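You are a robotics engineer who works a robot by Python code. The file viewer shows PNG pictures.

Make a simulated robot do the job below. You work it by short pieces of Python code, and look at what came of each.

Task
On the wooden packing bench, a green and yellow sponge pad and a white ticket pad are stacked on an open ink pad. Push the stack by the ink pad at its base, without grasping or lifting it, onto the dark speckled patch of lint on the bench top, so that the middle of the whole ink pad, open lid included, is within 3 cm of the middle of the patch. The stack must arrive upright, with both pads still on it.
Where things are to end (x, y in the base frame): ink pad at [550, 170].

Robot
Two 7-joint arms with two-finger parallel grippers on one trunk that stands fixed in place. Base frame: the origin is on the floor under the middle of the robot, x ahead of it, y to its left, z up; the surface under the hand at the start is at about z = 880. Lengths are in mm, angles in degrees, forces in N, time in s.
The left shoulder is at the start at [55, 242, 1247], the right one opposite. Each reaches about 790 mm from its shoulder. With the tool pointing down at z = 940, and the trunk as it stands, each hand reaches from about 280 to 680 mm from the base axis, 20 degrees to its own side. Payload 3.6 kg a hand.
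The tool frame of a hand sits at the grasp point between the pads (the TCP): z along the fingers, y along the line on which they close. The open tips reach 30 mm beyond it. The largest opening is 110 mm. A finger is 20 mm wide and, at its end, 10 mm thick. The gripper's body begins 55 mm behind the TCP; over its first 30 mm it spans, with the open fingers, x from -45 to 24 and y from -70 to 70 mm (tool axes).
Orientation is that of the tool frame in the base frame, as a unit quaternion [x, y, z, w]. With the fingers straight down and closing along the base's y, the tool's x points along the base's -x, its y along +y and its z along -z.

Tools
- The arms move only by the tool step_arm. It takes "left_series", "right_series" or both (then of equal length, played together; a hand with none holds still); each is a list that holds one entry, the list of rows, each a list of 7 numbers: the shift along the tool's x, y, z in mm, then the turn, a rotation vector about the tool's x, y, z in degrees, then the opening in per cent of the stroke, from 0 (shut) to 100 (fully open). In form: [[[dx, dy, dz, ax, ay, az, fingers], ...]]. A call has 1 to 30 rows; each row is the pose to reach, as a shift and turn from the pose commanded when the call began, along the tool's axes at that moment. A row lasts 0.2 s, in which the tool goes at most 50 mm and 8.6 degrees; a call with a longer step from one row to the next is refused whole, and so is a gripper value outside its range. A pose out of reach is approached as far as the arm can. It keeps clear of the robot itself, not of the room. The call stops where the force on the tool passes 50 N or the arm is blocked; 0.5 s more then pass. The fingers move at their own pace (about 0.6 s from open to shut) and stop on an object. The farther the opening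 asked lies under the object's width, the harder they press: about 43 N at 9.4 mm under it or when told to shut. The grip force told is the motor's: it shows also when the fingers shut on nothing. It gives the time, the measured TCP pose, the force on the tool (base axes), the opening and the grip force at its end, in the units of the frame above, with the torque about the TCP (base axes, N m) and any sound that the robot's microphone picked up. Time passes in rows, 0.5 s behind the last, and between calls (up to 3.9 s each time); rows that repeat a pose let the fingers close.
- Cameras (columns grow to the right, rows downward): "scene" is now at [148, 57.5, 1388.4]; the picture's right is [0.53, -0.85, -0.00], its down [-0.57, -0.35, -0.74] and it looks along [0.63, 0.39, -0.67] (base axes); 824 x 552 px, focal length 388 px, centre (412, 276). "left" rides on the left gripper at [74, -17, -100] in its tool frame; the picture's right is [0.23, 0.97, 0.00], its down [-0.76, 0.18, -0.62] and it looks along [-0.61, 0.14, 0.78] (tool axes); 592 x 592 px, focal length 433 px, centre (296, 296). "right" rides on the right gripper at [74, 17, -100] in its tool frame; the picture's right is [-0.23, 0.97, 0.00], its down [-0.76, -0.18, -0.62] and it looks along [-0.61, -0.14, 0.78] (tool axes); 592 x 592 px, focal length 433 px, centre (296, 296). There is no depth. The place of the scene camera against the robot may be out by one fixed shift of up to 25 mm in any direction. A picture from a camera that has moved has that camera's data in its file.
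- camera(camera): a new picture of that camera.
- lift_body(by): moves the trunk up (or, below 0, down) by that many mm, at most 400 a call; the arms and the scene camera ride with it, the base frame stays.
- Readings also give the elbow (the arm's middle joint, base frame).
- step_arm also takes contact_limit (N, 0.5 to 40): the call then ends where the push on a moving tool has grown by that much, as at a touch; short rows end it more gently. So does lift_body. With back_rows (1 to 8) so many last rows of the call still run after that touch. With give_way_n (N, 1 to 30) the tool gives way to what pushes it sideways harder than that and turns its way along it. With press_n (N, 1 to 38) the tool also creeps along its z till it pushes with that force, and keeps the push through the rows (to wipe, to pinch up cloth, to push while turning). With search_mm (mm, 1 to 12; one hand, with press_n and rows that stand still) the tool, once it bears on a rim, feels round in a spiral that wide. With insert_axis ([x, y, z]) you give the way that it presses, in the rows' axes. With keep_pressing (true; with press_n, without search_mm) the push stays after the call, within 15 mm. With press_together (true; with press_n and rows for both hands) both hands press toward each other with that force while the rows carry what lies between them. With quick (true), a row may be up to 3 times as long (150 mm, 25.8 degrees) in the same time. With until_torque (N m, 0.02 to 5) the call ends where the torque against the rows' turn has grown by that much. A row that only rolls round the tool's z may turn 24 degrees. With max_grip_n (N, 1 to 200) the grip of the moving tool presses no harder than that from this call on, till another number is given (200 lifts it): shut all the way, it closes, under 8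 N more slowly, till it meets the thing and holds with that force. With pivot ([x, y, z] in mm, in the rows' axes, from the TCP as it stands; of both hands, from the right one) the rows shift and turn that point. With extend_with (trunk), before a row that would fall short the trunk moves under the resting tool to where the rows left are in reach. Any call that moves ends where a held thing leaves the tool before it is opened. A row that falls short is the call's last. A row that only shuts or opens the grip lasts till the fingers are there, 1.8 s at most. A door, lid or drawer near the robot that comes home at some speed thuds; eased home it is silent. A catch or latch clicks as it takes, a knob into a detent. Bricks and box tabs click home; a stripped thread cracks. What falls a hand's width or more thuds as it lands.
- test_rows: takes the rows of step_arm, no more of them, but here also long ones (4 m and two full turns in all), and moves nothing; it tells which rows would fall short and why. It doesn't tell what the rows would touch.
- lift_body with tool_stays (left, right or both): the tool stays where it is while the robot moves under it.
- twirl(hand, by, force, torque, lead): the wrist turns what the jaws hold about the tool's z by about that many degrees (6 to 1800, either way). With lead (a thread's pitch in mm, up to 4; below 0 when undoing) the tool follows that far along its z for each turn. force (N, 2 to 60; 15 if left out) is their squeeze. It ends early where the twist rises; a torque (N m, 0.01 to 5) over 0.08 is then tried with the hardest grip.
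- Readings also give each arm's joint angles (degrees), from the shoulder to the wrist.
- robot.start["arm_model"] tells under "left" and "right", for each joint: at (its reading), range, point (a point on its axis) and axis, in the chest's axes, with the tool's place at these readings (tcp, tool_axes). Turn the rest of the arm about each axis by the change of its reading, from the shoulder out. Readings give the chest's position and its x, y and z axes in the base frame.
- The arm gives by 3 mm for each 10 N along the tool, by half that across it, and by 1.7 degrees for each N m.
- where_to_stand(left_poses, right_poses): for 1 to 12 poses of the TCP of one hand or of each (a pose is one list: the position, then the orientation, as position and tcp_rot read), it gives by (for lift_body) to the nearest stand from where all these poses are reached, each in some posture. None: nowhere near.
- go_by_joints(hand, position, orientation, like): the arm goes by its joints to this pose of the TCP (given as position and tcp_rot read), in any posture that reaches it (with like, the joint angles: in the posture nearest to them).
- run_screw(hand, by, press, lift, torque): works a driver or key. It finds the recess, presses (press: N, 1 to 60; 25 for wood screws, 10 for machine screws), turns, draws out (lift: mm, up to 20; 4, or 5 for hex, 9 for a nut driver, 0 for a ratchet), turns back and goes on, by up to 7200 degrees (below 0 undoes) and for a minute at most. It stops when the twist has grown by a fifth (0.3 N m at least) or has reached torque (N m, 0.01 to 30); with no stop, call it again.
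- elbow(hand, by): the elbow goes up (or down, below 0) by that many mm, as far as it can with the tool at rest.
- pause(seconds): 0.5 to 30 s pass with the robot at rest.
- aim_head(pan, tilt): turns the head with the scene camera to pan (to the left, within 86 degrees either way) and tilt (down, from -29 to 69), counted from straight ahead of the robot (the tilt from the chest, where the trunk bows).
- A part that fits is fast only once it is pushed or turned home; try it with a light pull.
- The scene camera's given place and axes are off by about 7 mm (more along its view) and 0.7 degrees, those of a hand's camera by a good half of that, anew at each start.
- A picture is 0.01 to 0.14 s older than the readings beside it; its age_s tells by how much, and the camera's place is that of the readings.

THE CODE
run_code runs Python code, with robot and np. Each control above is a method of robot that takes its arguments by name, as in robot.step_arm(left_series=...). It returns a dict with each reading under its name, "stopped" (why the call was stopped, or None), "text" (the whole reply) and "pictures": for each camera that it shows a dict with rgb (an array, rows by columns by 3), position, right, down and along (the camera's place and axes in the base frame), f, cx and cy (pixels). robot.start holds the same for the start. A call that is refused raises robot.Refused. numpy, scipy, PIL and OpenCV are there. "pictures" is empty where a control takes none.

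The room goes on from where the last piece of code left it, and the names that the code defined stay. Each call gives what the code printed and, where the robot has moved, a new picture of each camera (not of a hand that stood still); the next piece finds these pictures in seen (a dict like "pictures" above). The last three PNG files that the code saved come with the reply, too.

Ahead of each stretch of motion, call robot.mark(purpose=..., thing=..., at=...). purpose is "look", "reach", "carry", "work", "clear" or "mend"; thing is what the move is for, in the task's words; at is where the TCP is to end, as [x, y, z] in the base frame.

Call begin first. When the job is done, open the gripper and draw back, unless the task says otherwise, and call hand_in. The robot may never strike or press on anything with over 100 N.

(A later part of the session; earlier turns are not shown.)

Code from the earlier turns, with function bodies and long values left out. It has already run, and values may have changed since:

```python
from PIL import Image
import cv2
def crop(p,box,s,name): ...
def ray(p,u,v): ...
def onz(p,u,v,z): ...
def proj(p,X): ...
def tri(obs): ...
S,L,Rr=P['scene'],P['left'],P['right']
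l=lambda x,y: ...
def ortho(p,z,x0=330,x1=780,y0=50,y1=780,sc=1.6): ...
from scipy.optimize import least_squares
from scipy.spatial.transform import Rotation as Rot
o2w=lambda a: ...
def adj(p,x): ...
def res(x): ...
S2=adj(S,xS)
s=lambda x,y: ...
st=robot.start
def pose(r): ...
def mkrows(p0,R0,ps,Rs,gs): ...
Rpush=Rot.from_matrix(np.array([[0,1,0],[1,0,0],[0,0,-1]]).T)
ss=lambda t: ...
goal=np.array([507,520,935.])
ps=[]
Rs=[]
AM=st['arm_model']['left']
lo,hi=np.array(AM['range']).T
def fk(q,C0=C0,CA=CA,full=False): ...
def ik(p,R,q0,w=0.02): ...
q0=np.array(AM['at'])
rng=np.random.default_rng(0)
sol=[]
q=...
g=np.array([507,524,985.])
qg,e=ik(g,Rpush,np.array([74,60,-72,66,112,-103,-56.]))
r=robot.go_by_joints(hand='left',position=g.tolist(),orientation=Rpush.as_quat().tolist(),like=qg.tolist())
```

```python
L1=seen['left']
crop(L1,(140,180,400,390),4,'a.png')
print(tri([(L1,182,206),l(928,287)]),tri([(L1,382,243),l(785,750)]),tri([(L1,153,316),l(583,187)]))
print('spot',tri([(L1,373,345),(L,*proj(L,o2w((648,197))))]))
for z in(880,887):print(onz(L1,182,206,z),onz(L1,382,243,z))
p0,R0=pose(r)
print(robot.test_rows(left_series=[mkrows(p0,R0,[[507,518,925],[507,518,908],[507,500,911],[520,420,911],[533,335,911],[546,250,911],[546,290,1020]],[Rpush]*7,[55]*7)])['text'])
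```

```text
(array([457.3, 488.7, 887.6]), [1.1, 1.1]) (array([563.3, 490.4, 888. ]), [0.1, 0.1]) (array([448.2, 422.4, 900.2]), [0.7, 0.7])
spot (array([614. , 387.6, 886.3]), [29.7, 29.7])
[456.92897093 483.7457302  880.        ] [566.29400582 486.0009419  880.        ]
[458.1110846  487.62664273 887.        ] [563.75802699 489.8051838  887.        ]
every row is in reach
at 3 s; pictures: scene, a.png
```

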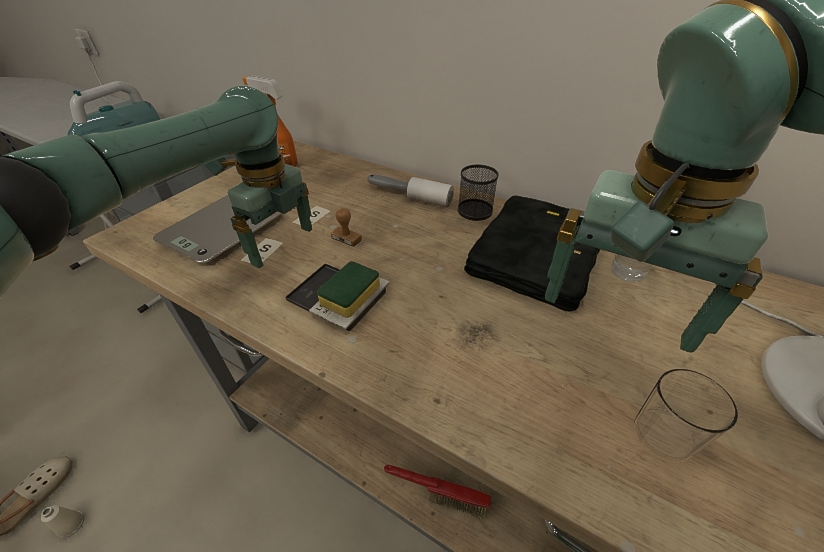

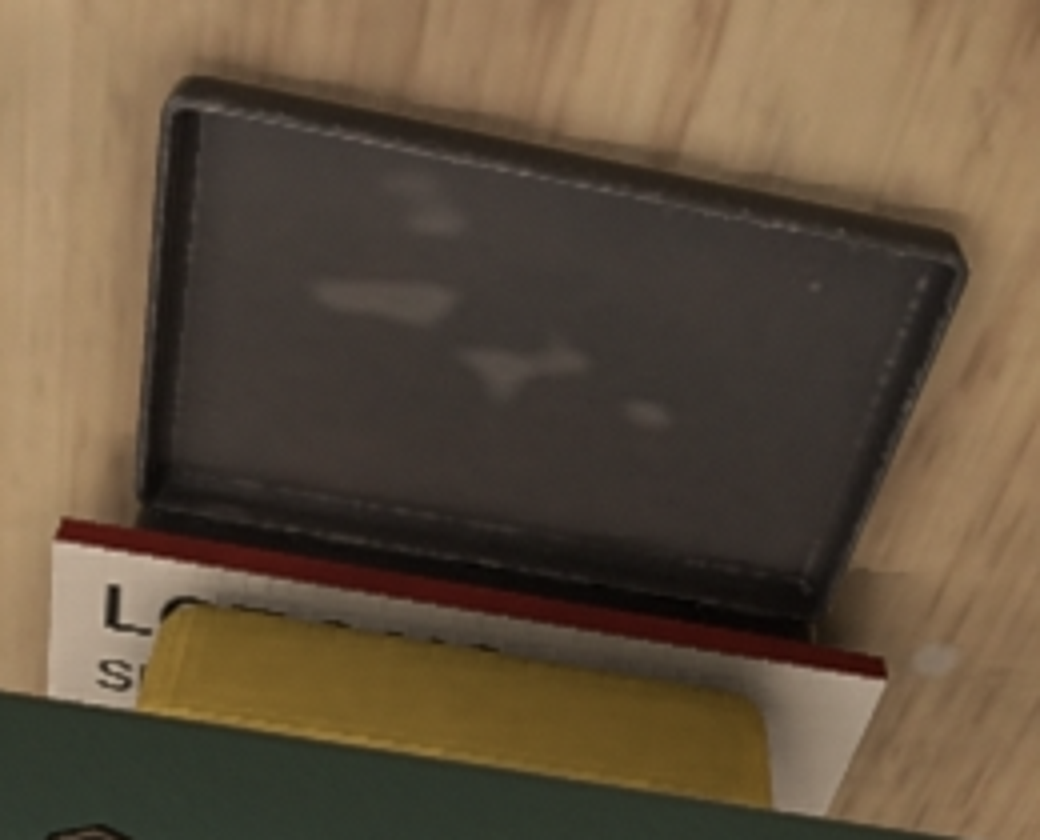

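```python
def line(r,goal,n,g0=55,g1=55,R=None,ease=True,**kw):
    p0,R0=pose(r);R=R or Rpush;rv=(R0.inv()*R).as_rotvec()
    ts=[ss(i/n) if ease else i/n for i in range(1,n+1)]
    rows=mkrows(p0,R0,[p0+(np.array(goal)-p0)*t for t in ts],[R0*Rot.from_rotvec(rv*t) for t in ts],[g0+(g1-g0)*t for t in ts])
    return robot.step_arm(left_series=[rows],**kw)
def show(r): print({k:r[k] for k in('time_s','left_position','left_tcp_rot','left_ft_force','left_torque','left_opening','left_joint angles','stopped')})
r=line(r,[507,514,920],7,100,55);show(r)
r=robot.step_arm(left_series=[[[0,0,1.5*i,0,0,0,55] for i in range(1,11)]],contact_limit=3);print(r['text'])
```

```text
{'time_s': 5.4, 'left_position': [505.1, 513.5, 918.6], 'left_tcp_rot': [0.706, 0.708, -0.003, -0.001], 'left_ft_force': [-0.1, 0.3, 0.3], 'left_torque': [-0.03, 0.04, -0.03], 'left_opening': 60.0, 'left_joint angles': [67.0, 58.7, -69.2, 62.4, 108.1, -96.0, -58.8], 'stopped': None}
time_s: 7.7
left_position: [506.3, 513.4, 909.7]
left_tcp_rot: [0.706, 0.708, -0.003, -0.001]
left_ft_force: [-0.1, -0.5, 1.0]
left_torque: [-0.01, 0.06, -0.03]
left_opening: 60.0
left_gripper_force: 0.0
left_joint angles: [66.2, 58.1, -69.0, 61.2, 107.4, -94.8, -59.9]
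left_elbow: [221.5, 489.0, 1163.1]
right_position: [469.0, 8.4, 1125.5]
right_tcp_rot: [0.0, 1.0, 0.0, -0.001]
right_ft_force: [0.6, 0.4, 0.1]
right_torque: [0.05, 0.02, 0.01]
right_opening: 110.0
right_gripper_force: 0.0
right_joint angles: [114.9, 7.7, -103.2, 83.2, -100.0, 99.1, -138.5]
right_elbow: [351.9, -257.4, 1343.6]
left joints allow a turn about the tool's z of: [110.0, -230.0]
trunk travel left (down, up): [-361.0, 402.0]
chest position: [35.2, -0.2, 1247.6]
chest axes: [[0.9951, -0.0001, -0.0986], [0.0, 1.0, -0.0001], [0.0986, 0.0001, 0.9951]]
head pan, tilt: [31.8, 41.9]
stopped in row 9 (left hand): the force on the tool changed by as much as was asked; the commanded pose now lies on the row's line, as far along as the tool got
at 8 s; pictures: scene, left
```

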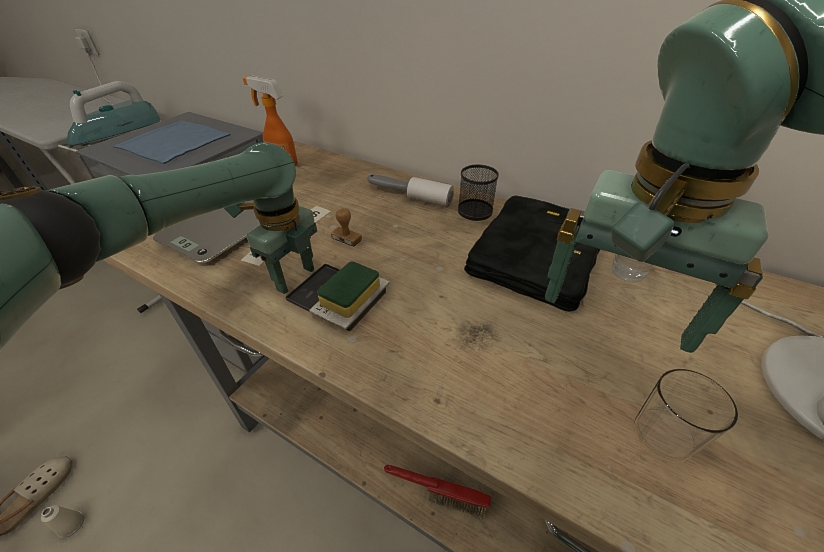

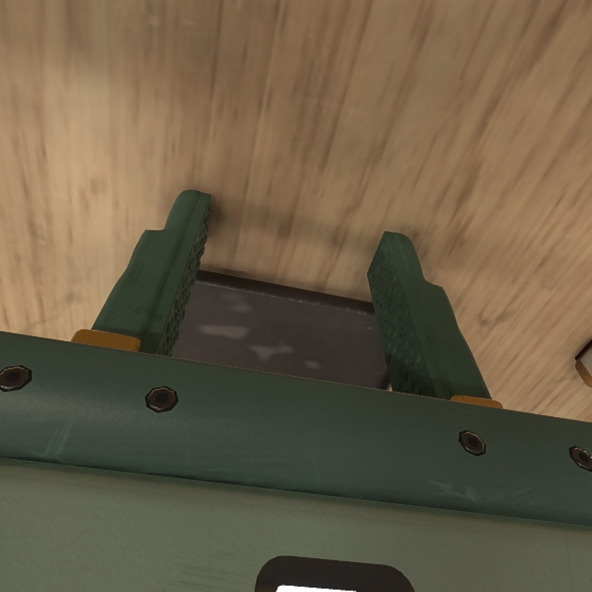

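```python
robot.mark(purpose='work',thing='ink pad',at=[546,250,912])
p0,R0=pose(r)
ys=[511.5,508]+list(np.linspace(504,439,14))
ps=[[506.3+max(0,499.5-y)*39.5/250,y,912.0 if i else 911.5] for i,y in enumerate(ys)]
r=robot.step_arm(left_series=[mkrows(p0,R0,ps,[R0]*len(ps),[55]*len(ps))],contact_limit=10);show(r)
```

```text
{'time_s': 11.3, 'left_position': [513.7, 438.0, 912.9], 'left_tcp_rot': [0.706, 0.708, -0.002, -0.002], 'left_ft_force': [0.5, 0.8, 0.2], 'left_torque': [0.03, 0.04, -0.04], 'left_opening': 60.0, 'left_joint angles': [66.7, 55.5, -70.7, 72.0, 105.8, -96.7, -45.7], 'stopped': None}
at 11 s; pictures: scene, left
```

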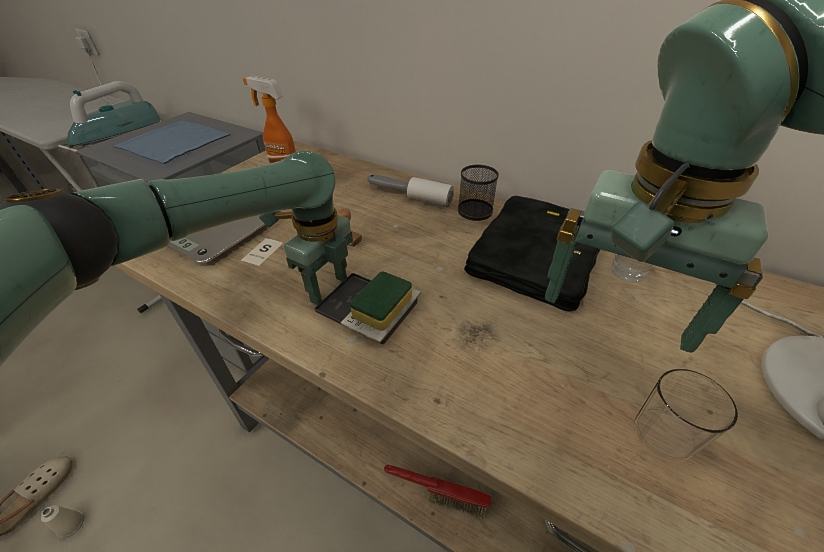

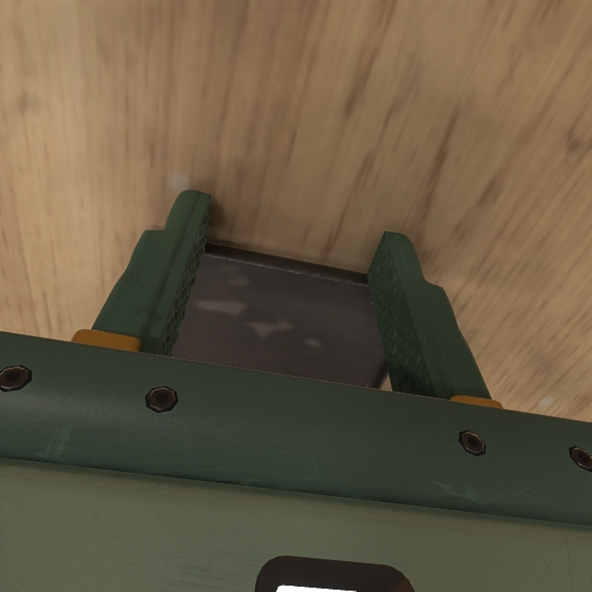

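```python
def Sc(p):
    q=dict(S2);q['rgb']=p['rgb'];return q
Image.fromarray(ortho(Sc(seen['scene']),880,400,720,40,520,2.4)).save('a.png')
crop(seen['scene'],(295,250,435,355),7,'b.png')
L2=seen['left']
print(onz(L1,236,255,882),onz(L2,220,306,882))
print(onz(L1,302,283,882),onz(L2,313,343,882))
print(onz(L2,210,252,888),onz(L2,365,282,888))
```

```text
[488.67820394 461.28534646 882.        ] [491.55095896 398.19062015 882.        ]
[529.21915259 450.61730884 882.        ] [532.48927729 387.0467941  882.        ]
[485.46483414 426.68299193 888.        ] [541.23893601 426.94729454 888.        ]
at 11 s; pictures: a.png, b.png
```

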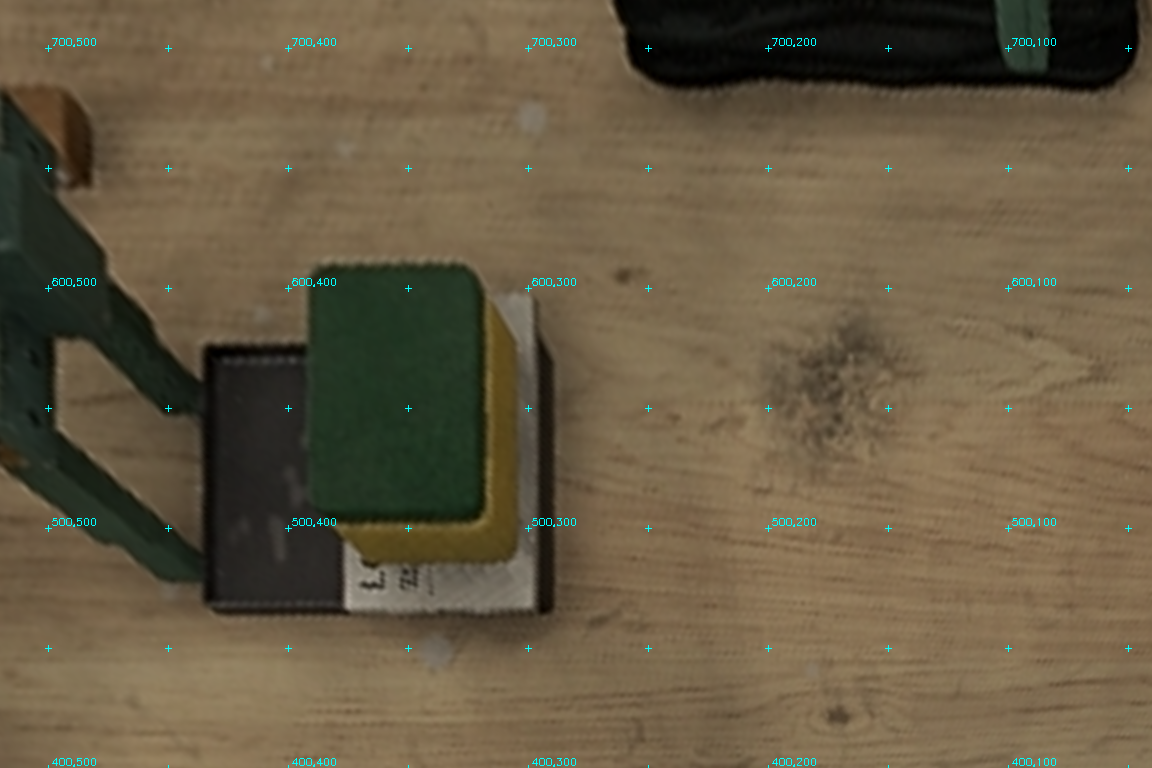

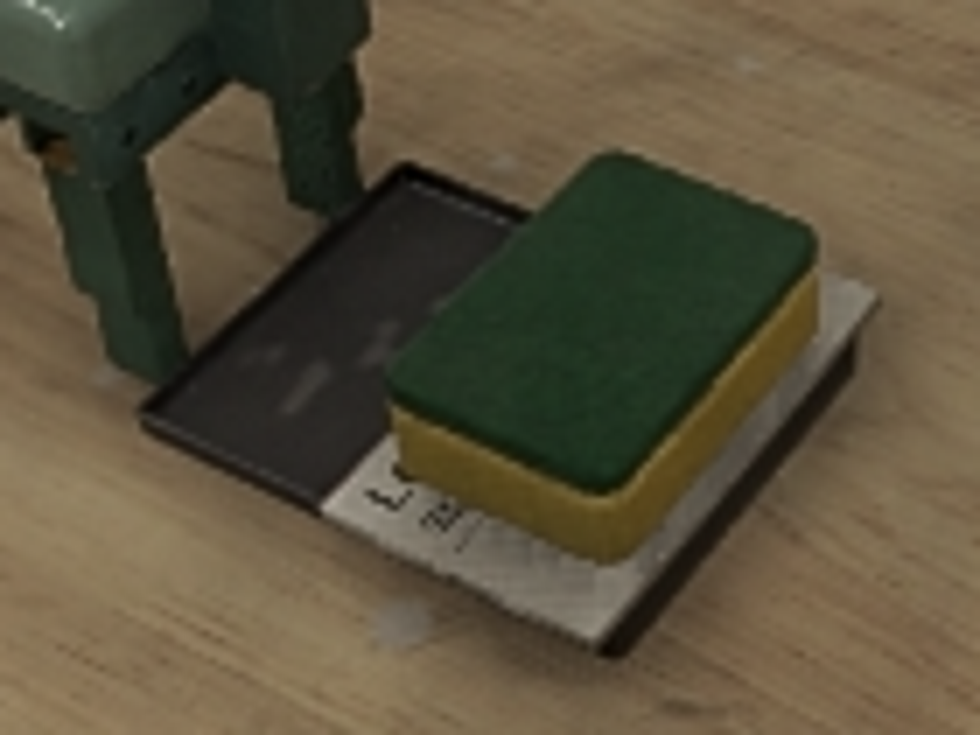

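```python
robot.mark(purpose='work',thing='ink pad',at=[548,249,912])
p0,R0=pose(r)
v=np.array([.3,.7]+[1]*25+[.7,.45,.2]);t=np.cumsum(v)/v.sum()
ps=[p0+np.array([34.5,-189,-0.4])*a for a in t]
r=robot.step_arm(left_series=[mkrows(p0,R0,ps,[R0]*30,[55]*30)],contact_limit=10);show(r)
```

```text
{'time_s': 19.6, 'left_position': [549.2, 250.5, 912.1], 'left_tcp_rot': [0.706, 0.708, -0.002, -0.002], 'left_ft_force': [0.0, -0.2, 0.5], 'left_torque': [0.01, -0.02, 0.04], 'left_opening': 60.0, 'left_joint angles': [71.2, 35.3, -75.5, 73.6, 103.0, -102.0, -21.4], 'stopped': None}
at 20 s; pictures: scene, left
```

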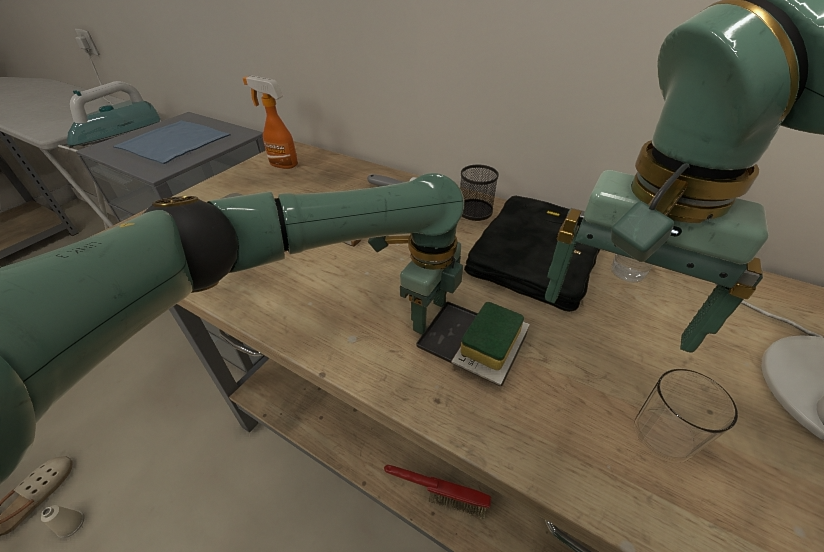

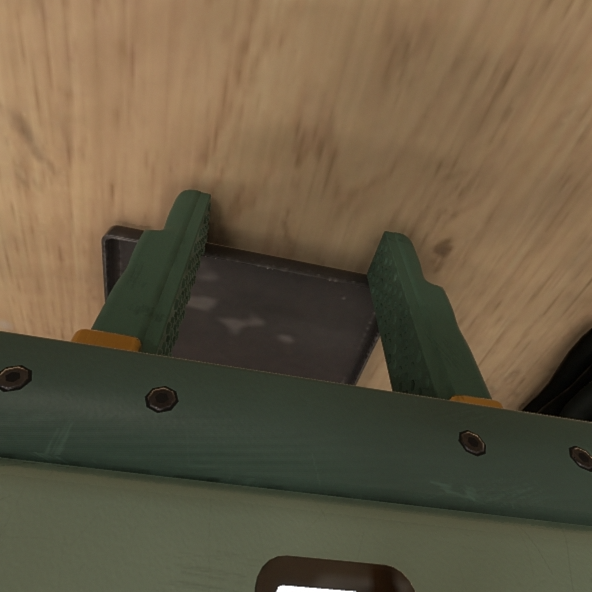

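```python
S3=Sc(seen['scene']);L3=seen['left']
im=ortho(S3,880,400,720,0,400,2.6)
for c,col in(((550,170),(255,0,0)),((557,172),(255,255,0))):cv2.circle(im,(int((400-c[1])*2.6),int((720-c[0])*2.6)),4,col,-1)
Image.fromarray(im).save('a.png')
crop(seen['scene'],(400,285,545,400),7,'b.png')
c=onz(L3,102,238,888);print('lid near corner',c,'=> middle',c[:2]+[53,-69])
print(onz(L3,282,339,882),onz(L1,302,283,882))
R3=robot.camera(camera='right')['pictures']['right']
Image.fromarray(ortho(R3,880,400,720,0,400,2.6)).save('c.png')
```

```text
lid near corner [486.42595125 235.46605642 888.        ] => middle [539.42595125 166.46605642]
[556.17907318 197.99451257 882.        ] [529.21915259 450.61730884 882.        ]
at 20 s; pictures: a.png, b.png, c.png
```

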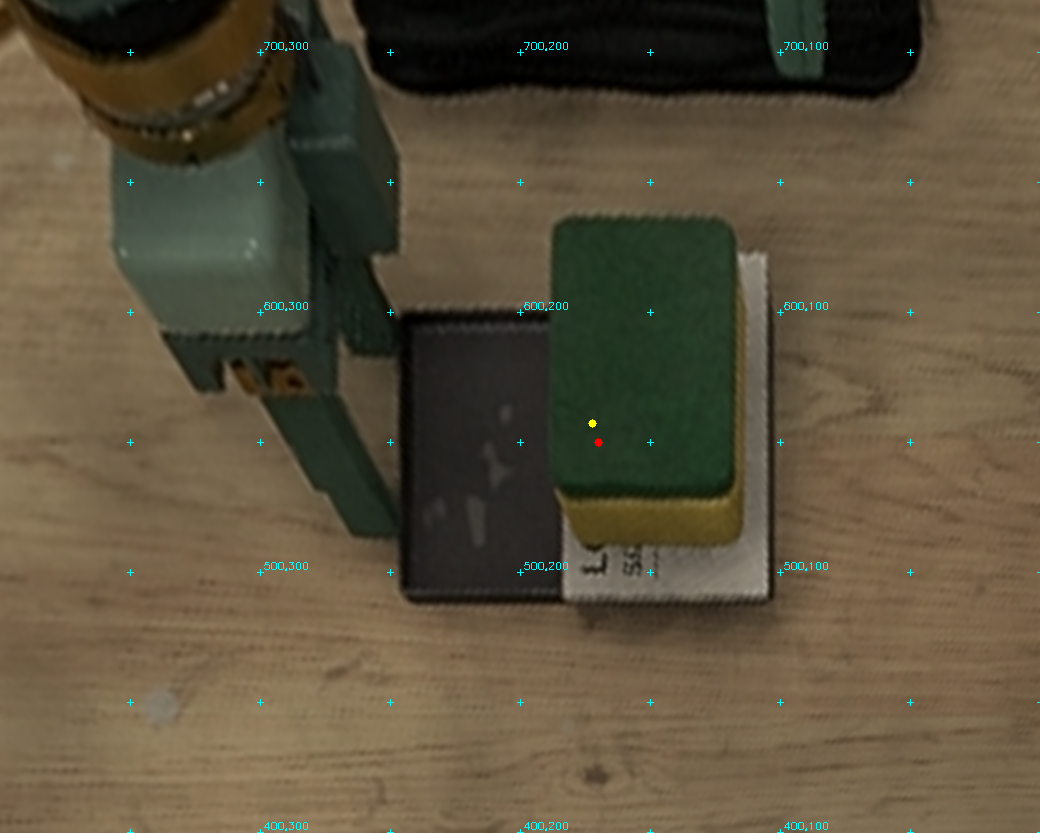

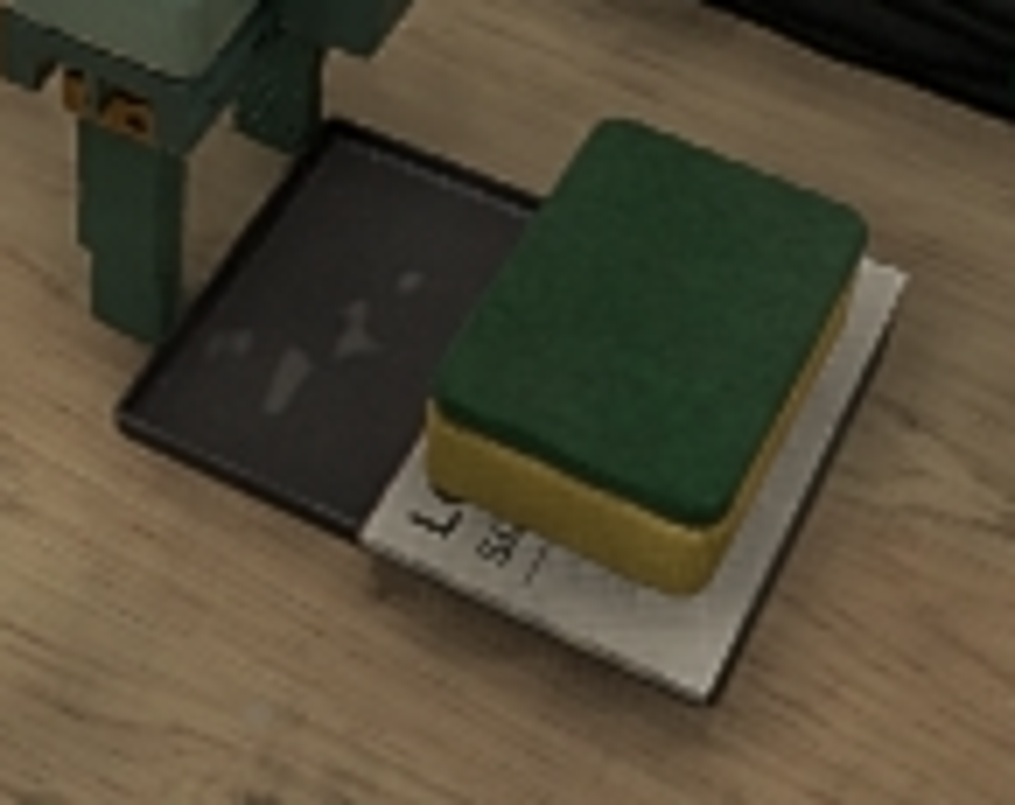

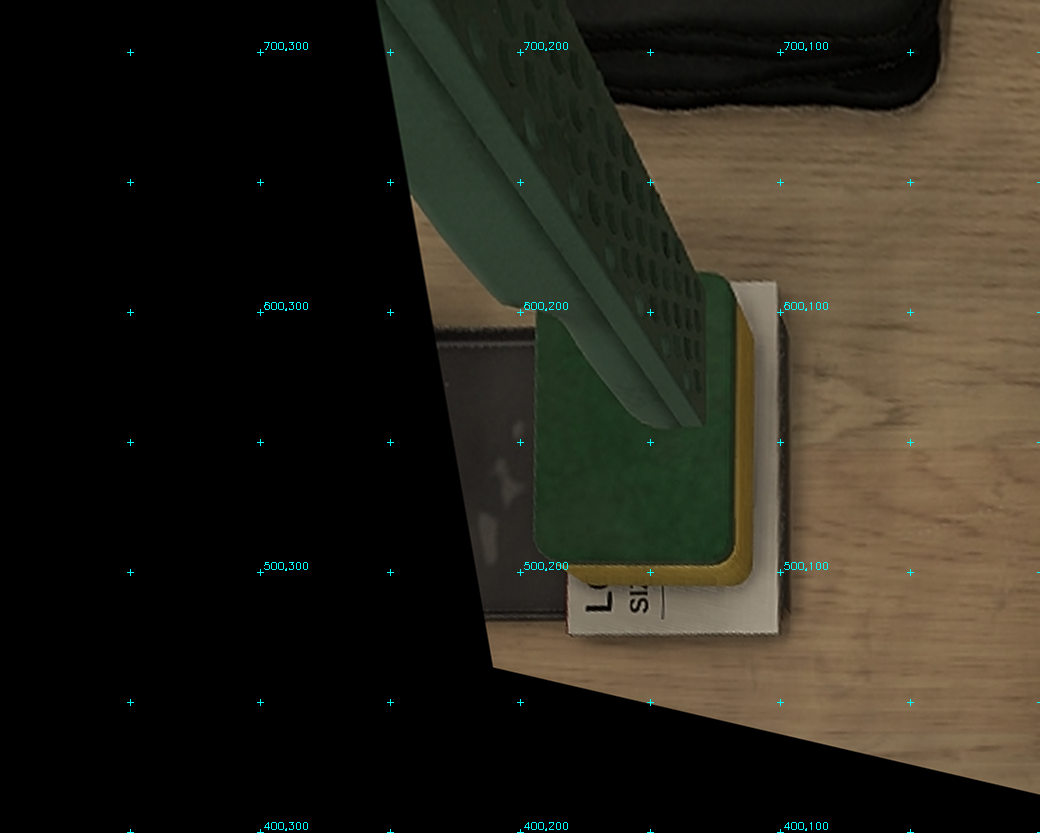

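```python
p0,R0=pose(r)
end=p0+np.array([-25,75,125])
robot.mark(purpose='clear',thing='ink pad',at=end.round().tolist())
d=[[0,3,.5],[0,10,4],[-2,20,15],[-6,32,35],[-11,45,61],[-17,58,88],[-22,68,110],[-24,73,121],[-25,75,125]]
r=robot.step_arm(left_series=[mkrows(p0,R0,[p0+np.array(a) for a in d],[R0]*9,[55,55,60,70,80,90,100,100,100])]);show(r)
Image.fromarray(ortho(Sc(seen['scene']),880,400,720,0,400,2.6)).save('a.png')
```

```text
{'time_s': 21.8, 'left_position': [525.5, 325.8, 1034.7], 'left_tcp_rot': [0.706, 0.708, 0.001, 0.0], 'left_ft_force': [0.1, 0.6, -0.1], 'left_torque': [-0.01, 0.01, -0.01], 'left_opening': 110.2, 'left_joint angles': [83.6, 50.5, -75.5, 86.3, 120.6, -116.0, -16.6], 'stopped': None}
at 22 s; pictures: scene, left, a.png
```

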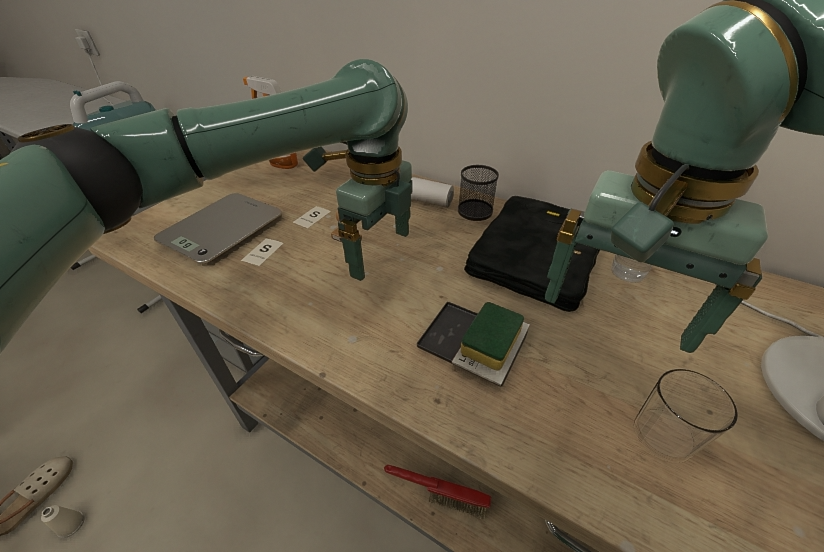

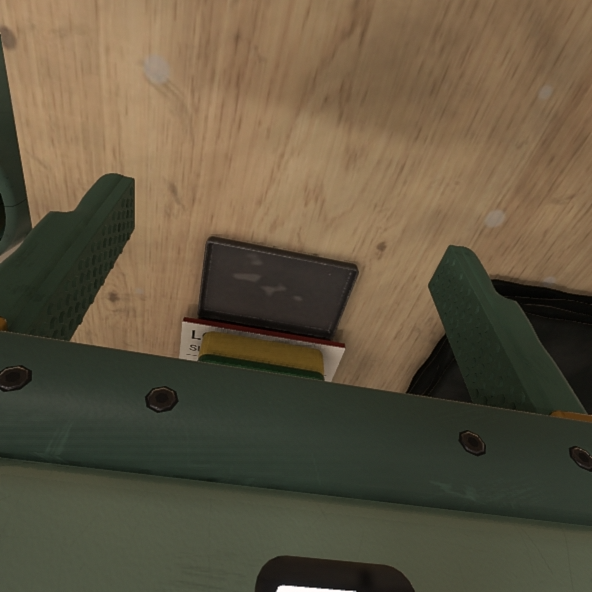

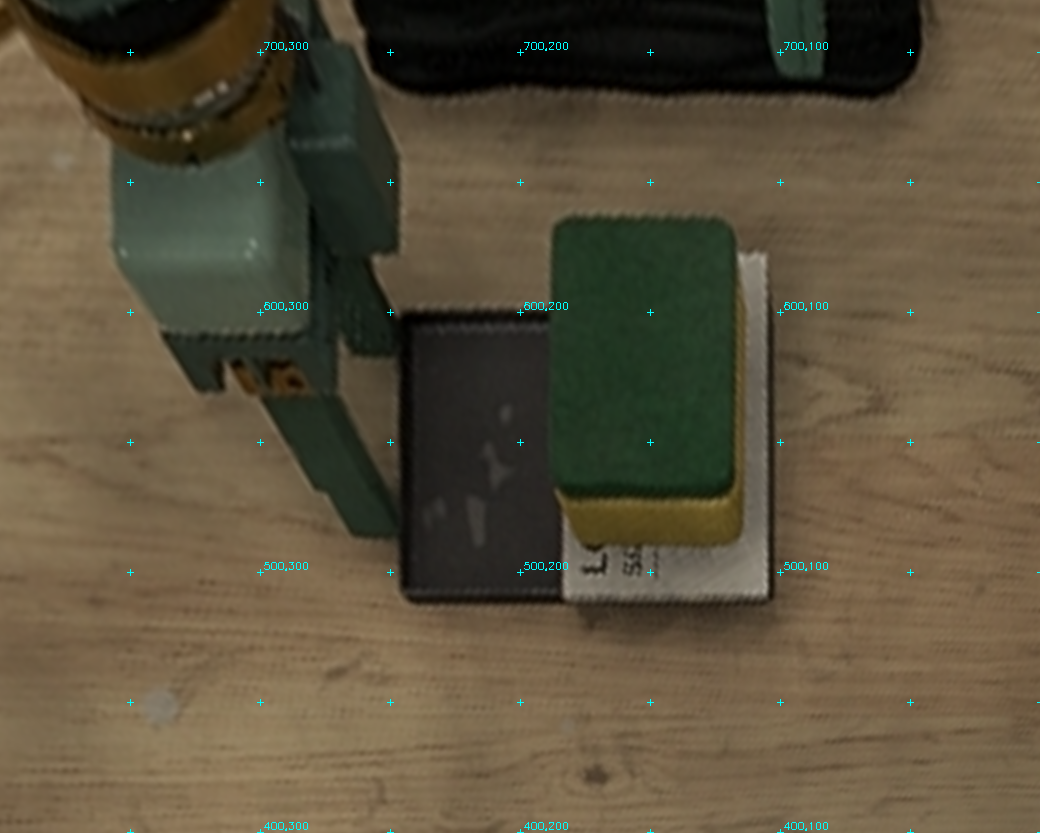

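Request:
hand_in()

```text
Handed in.
```

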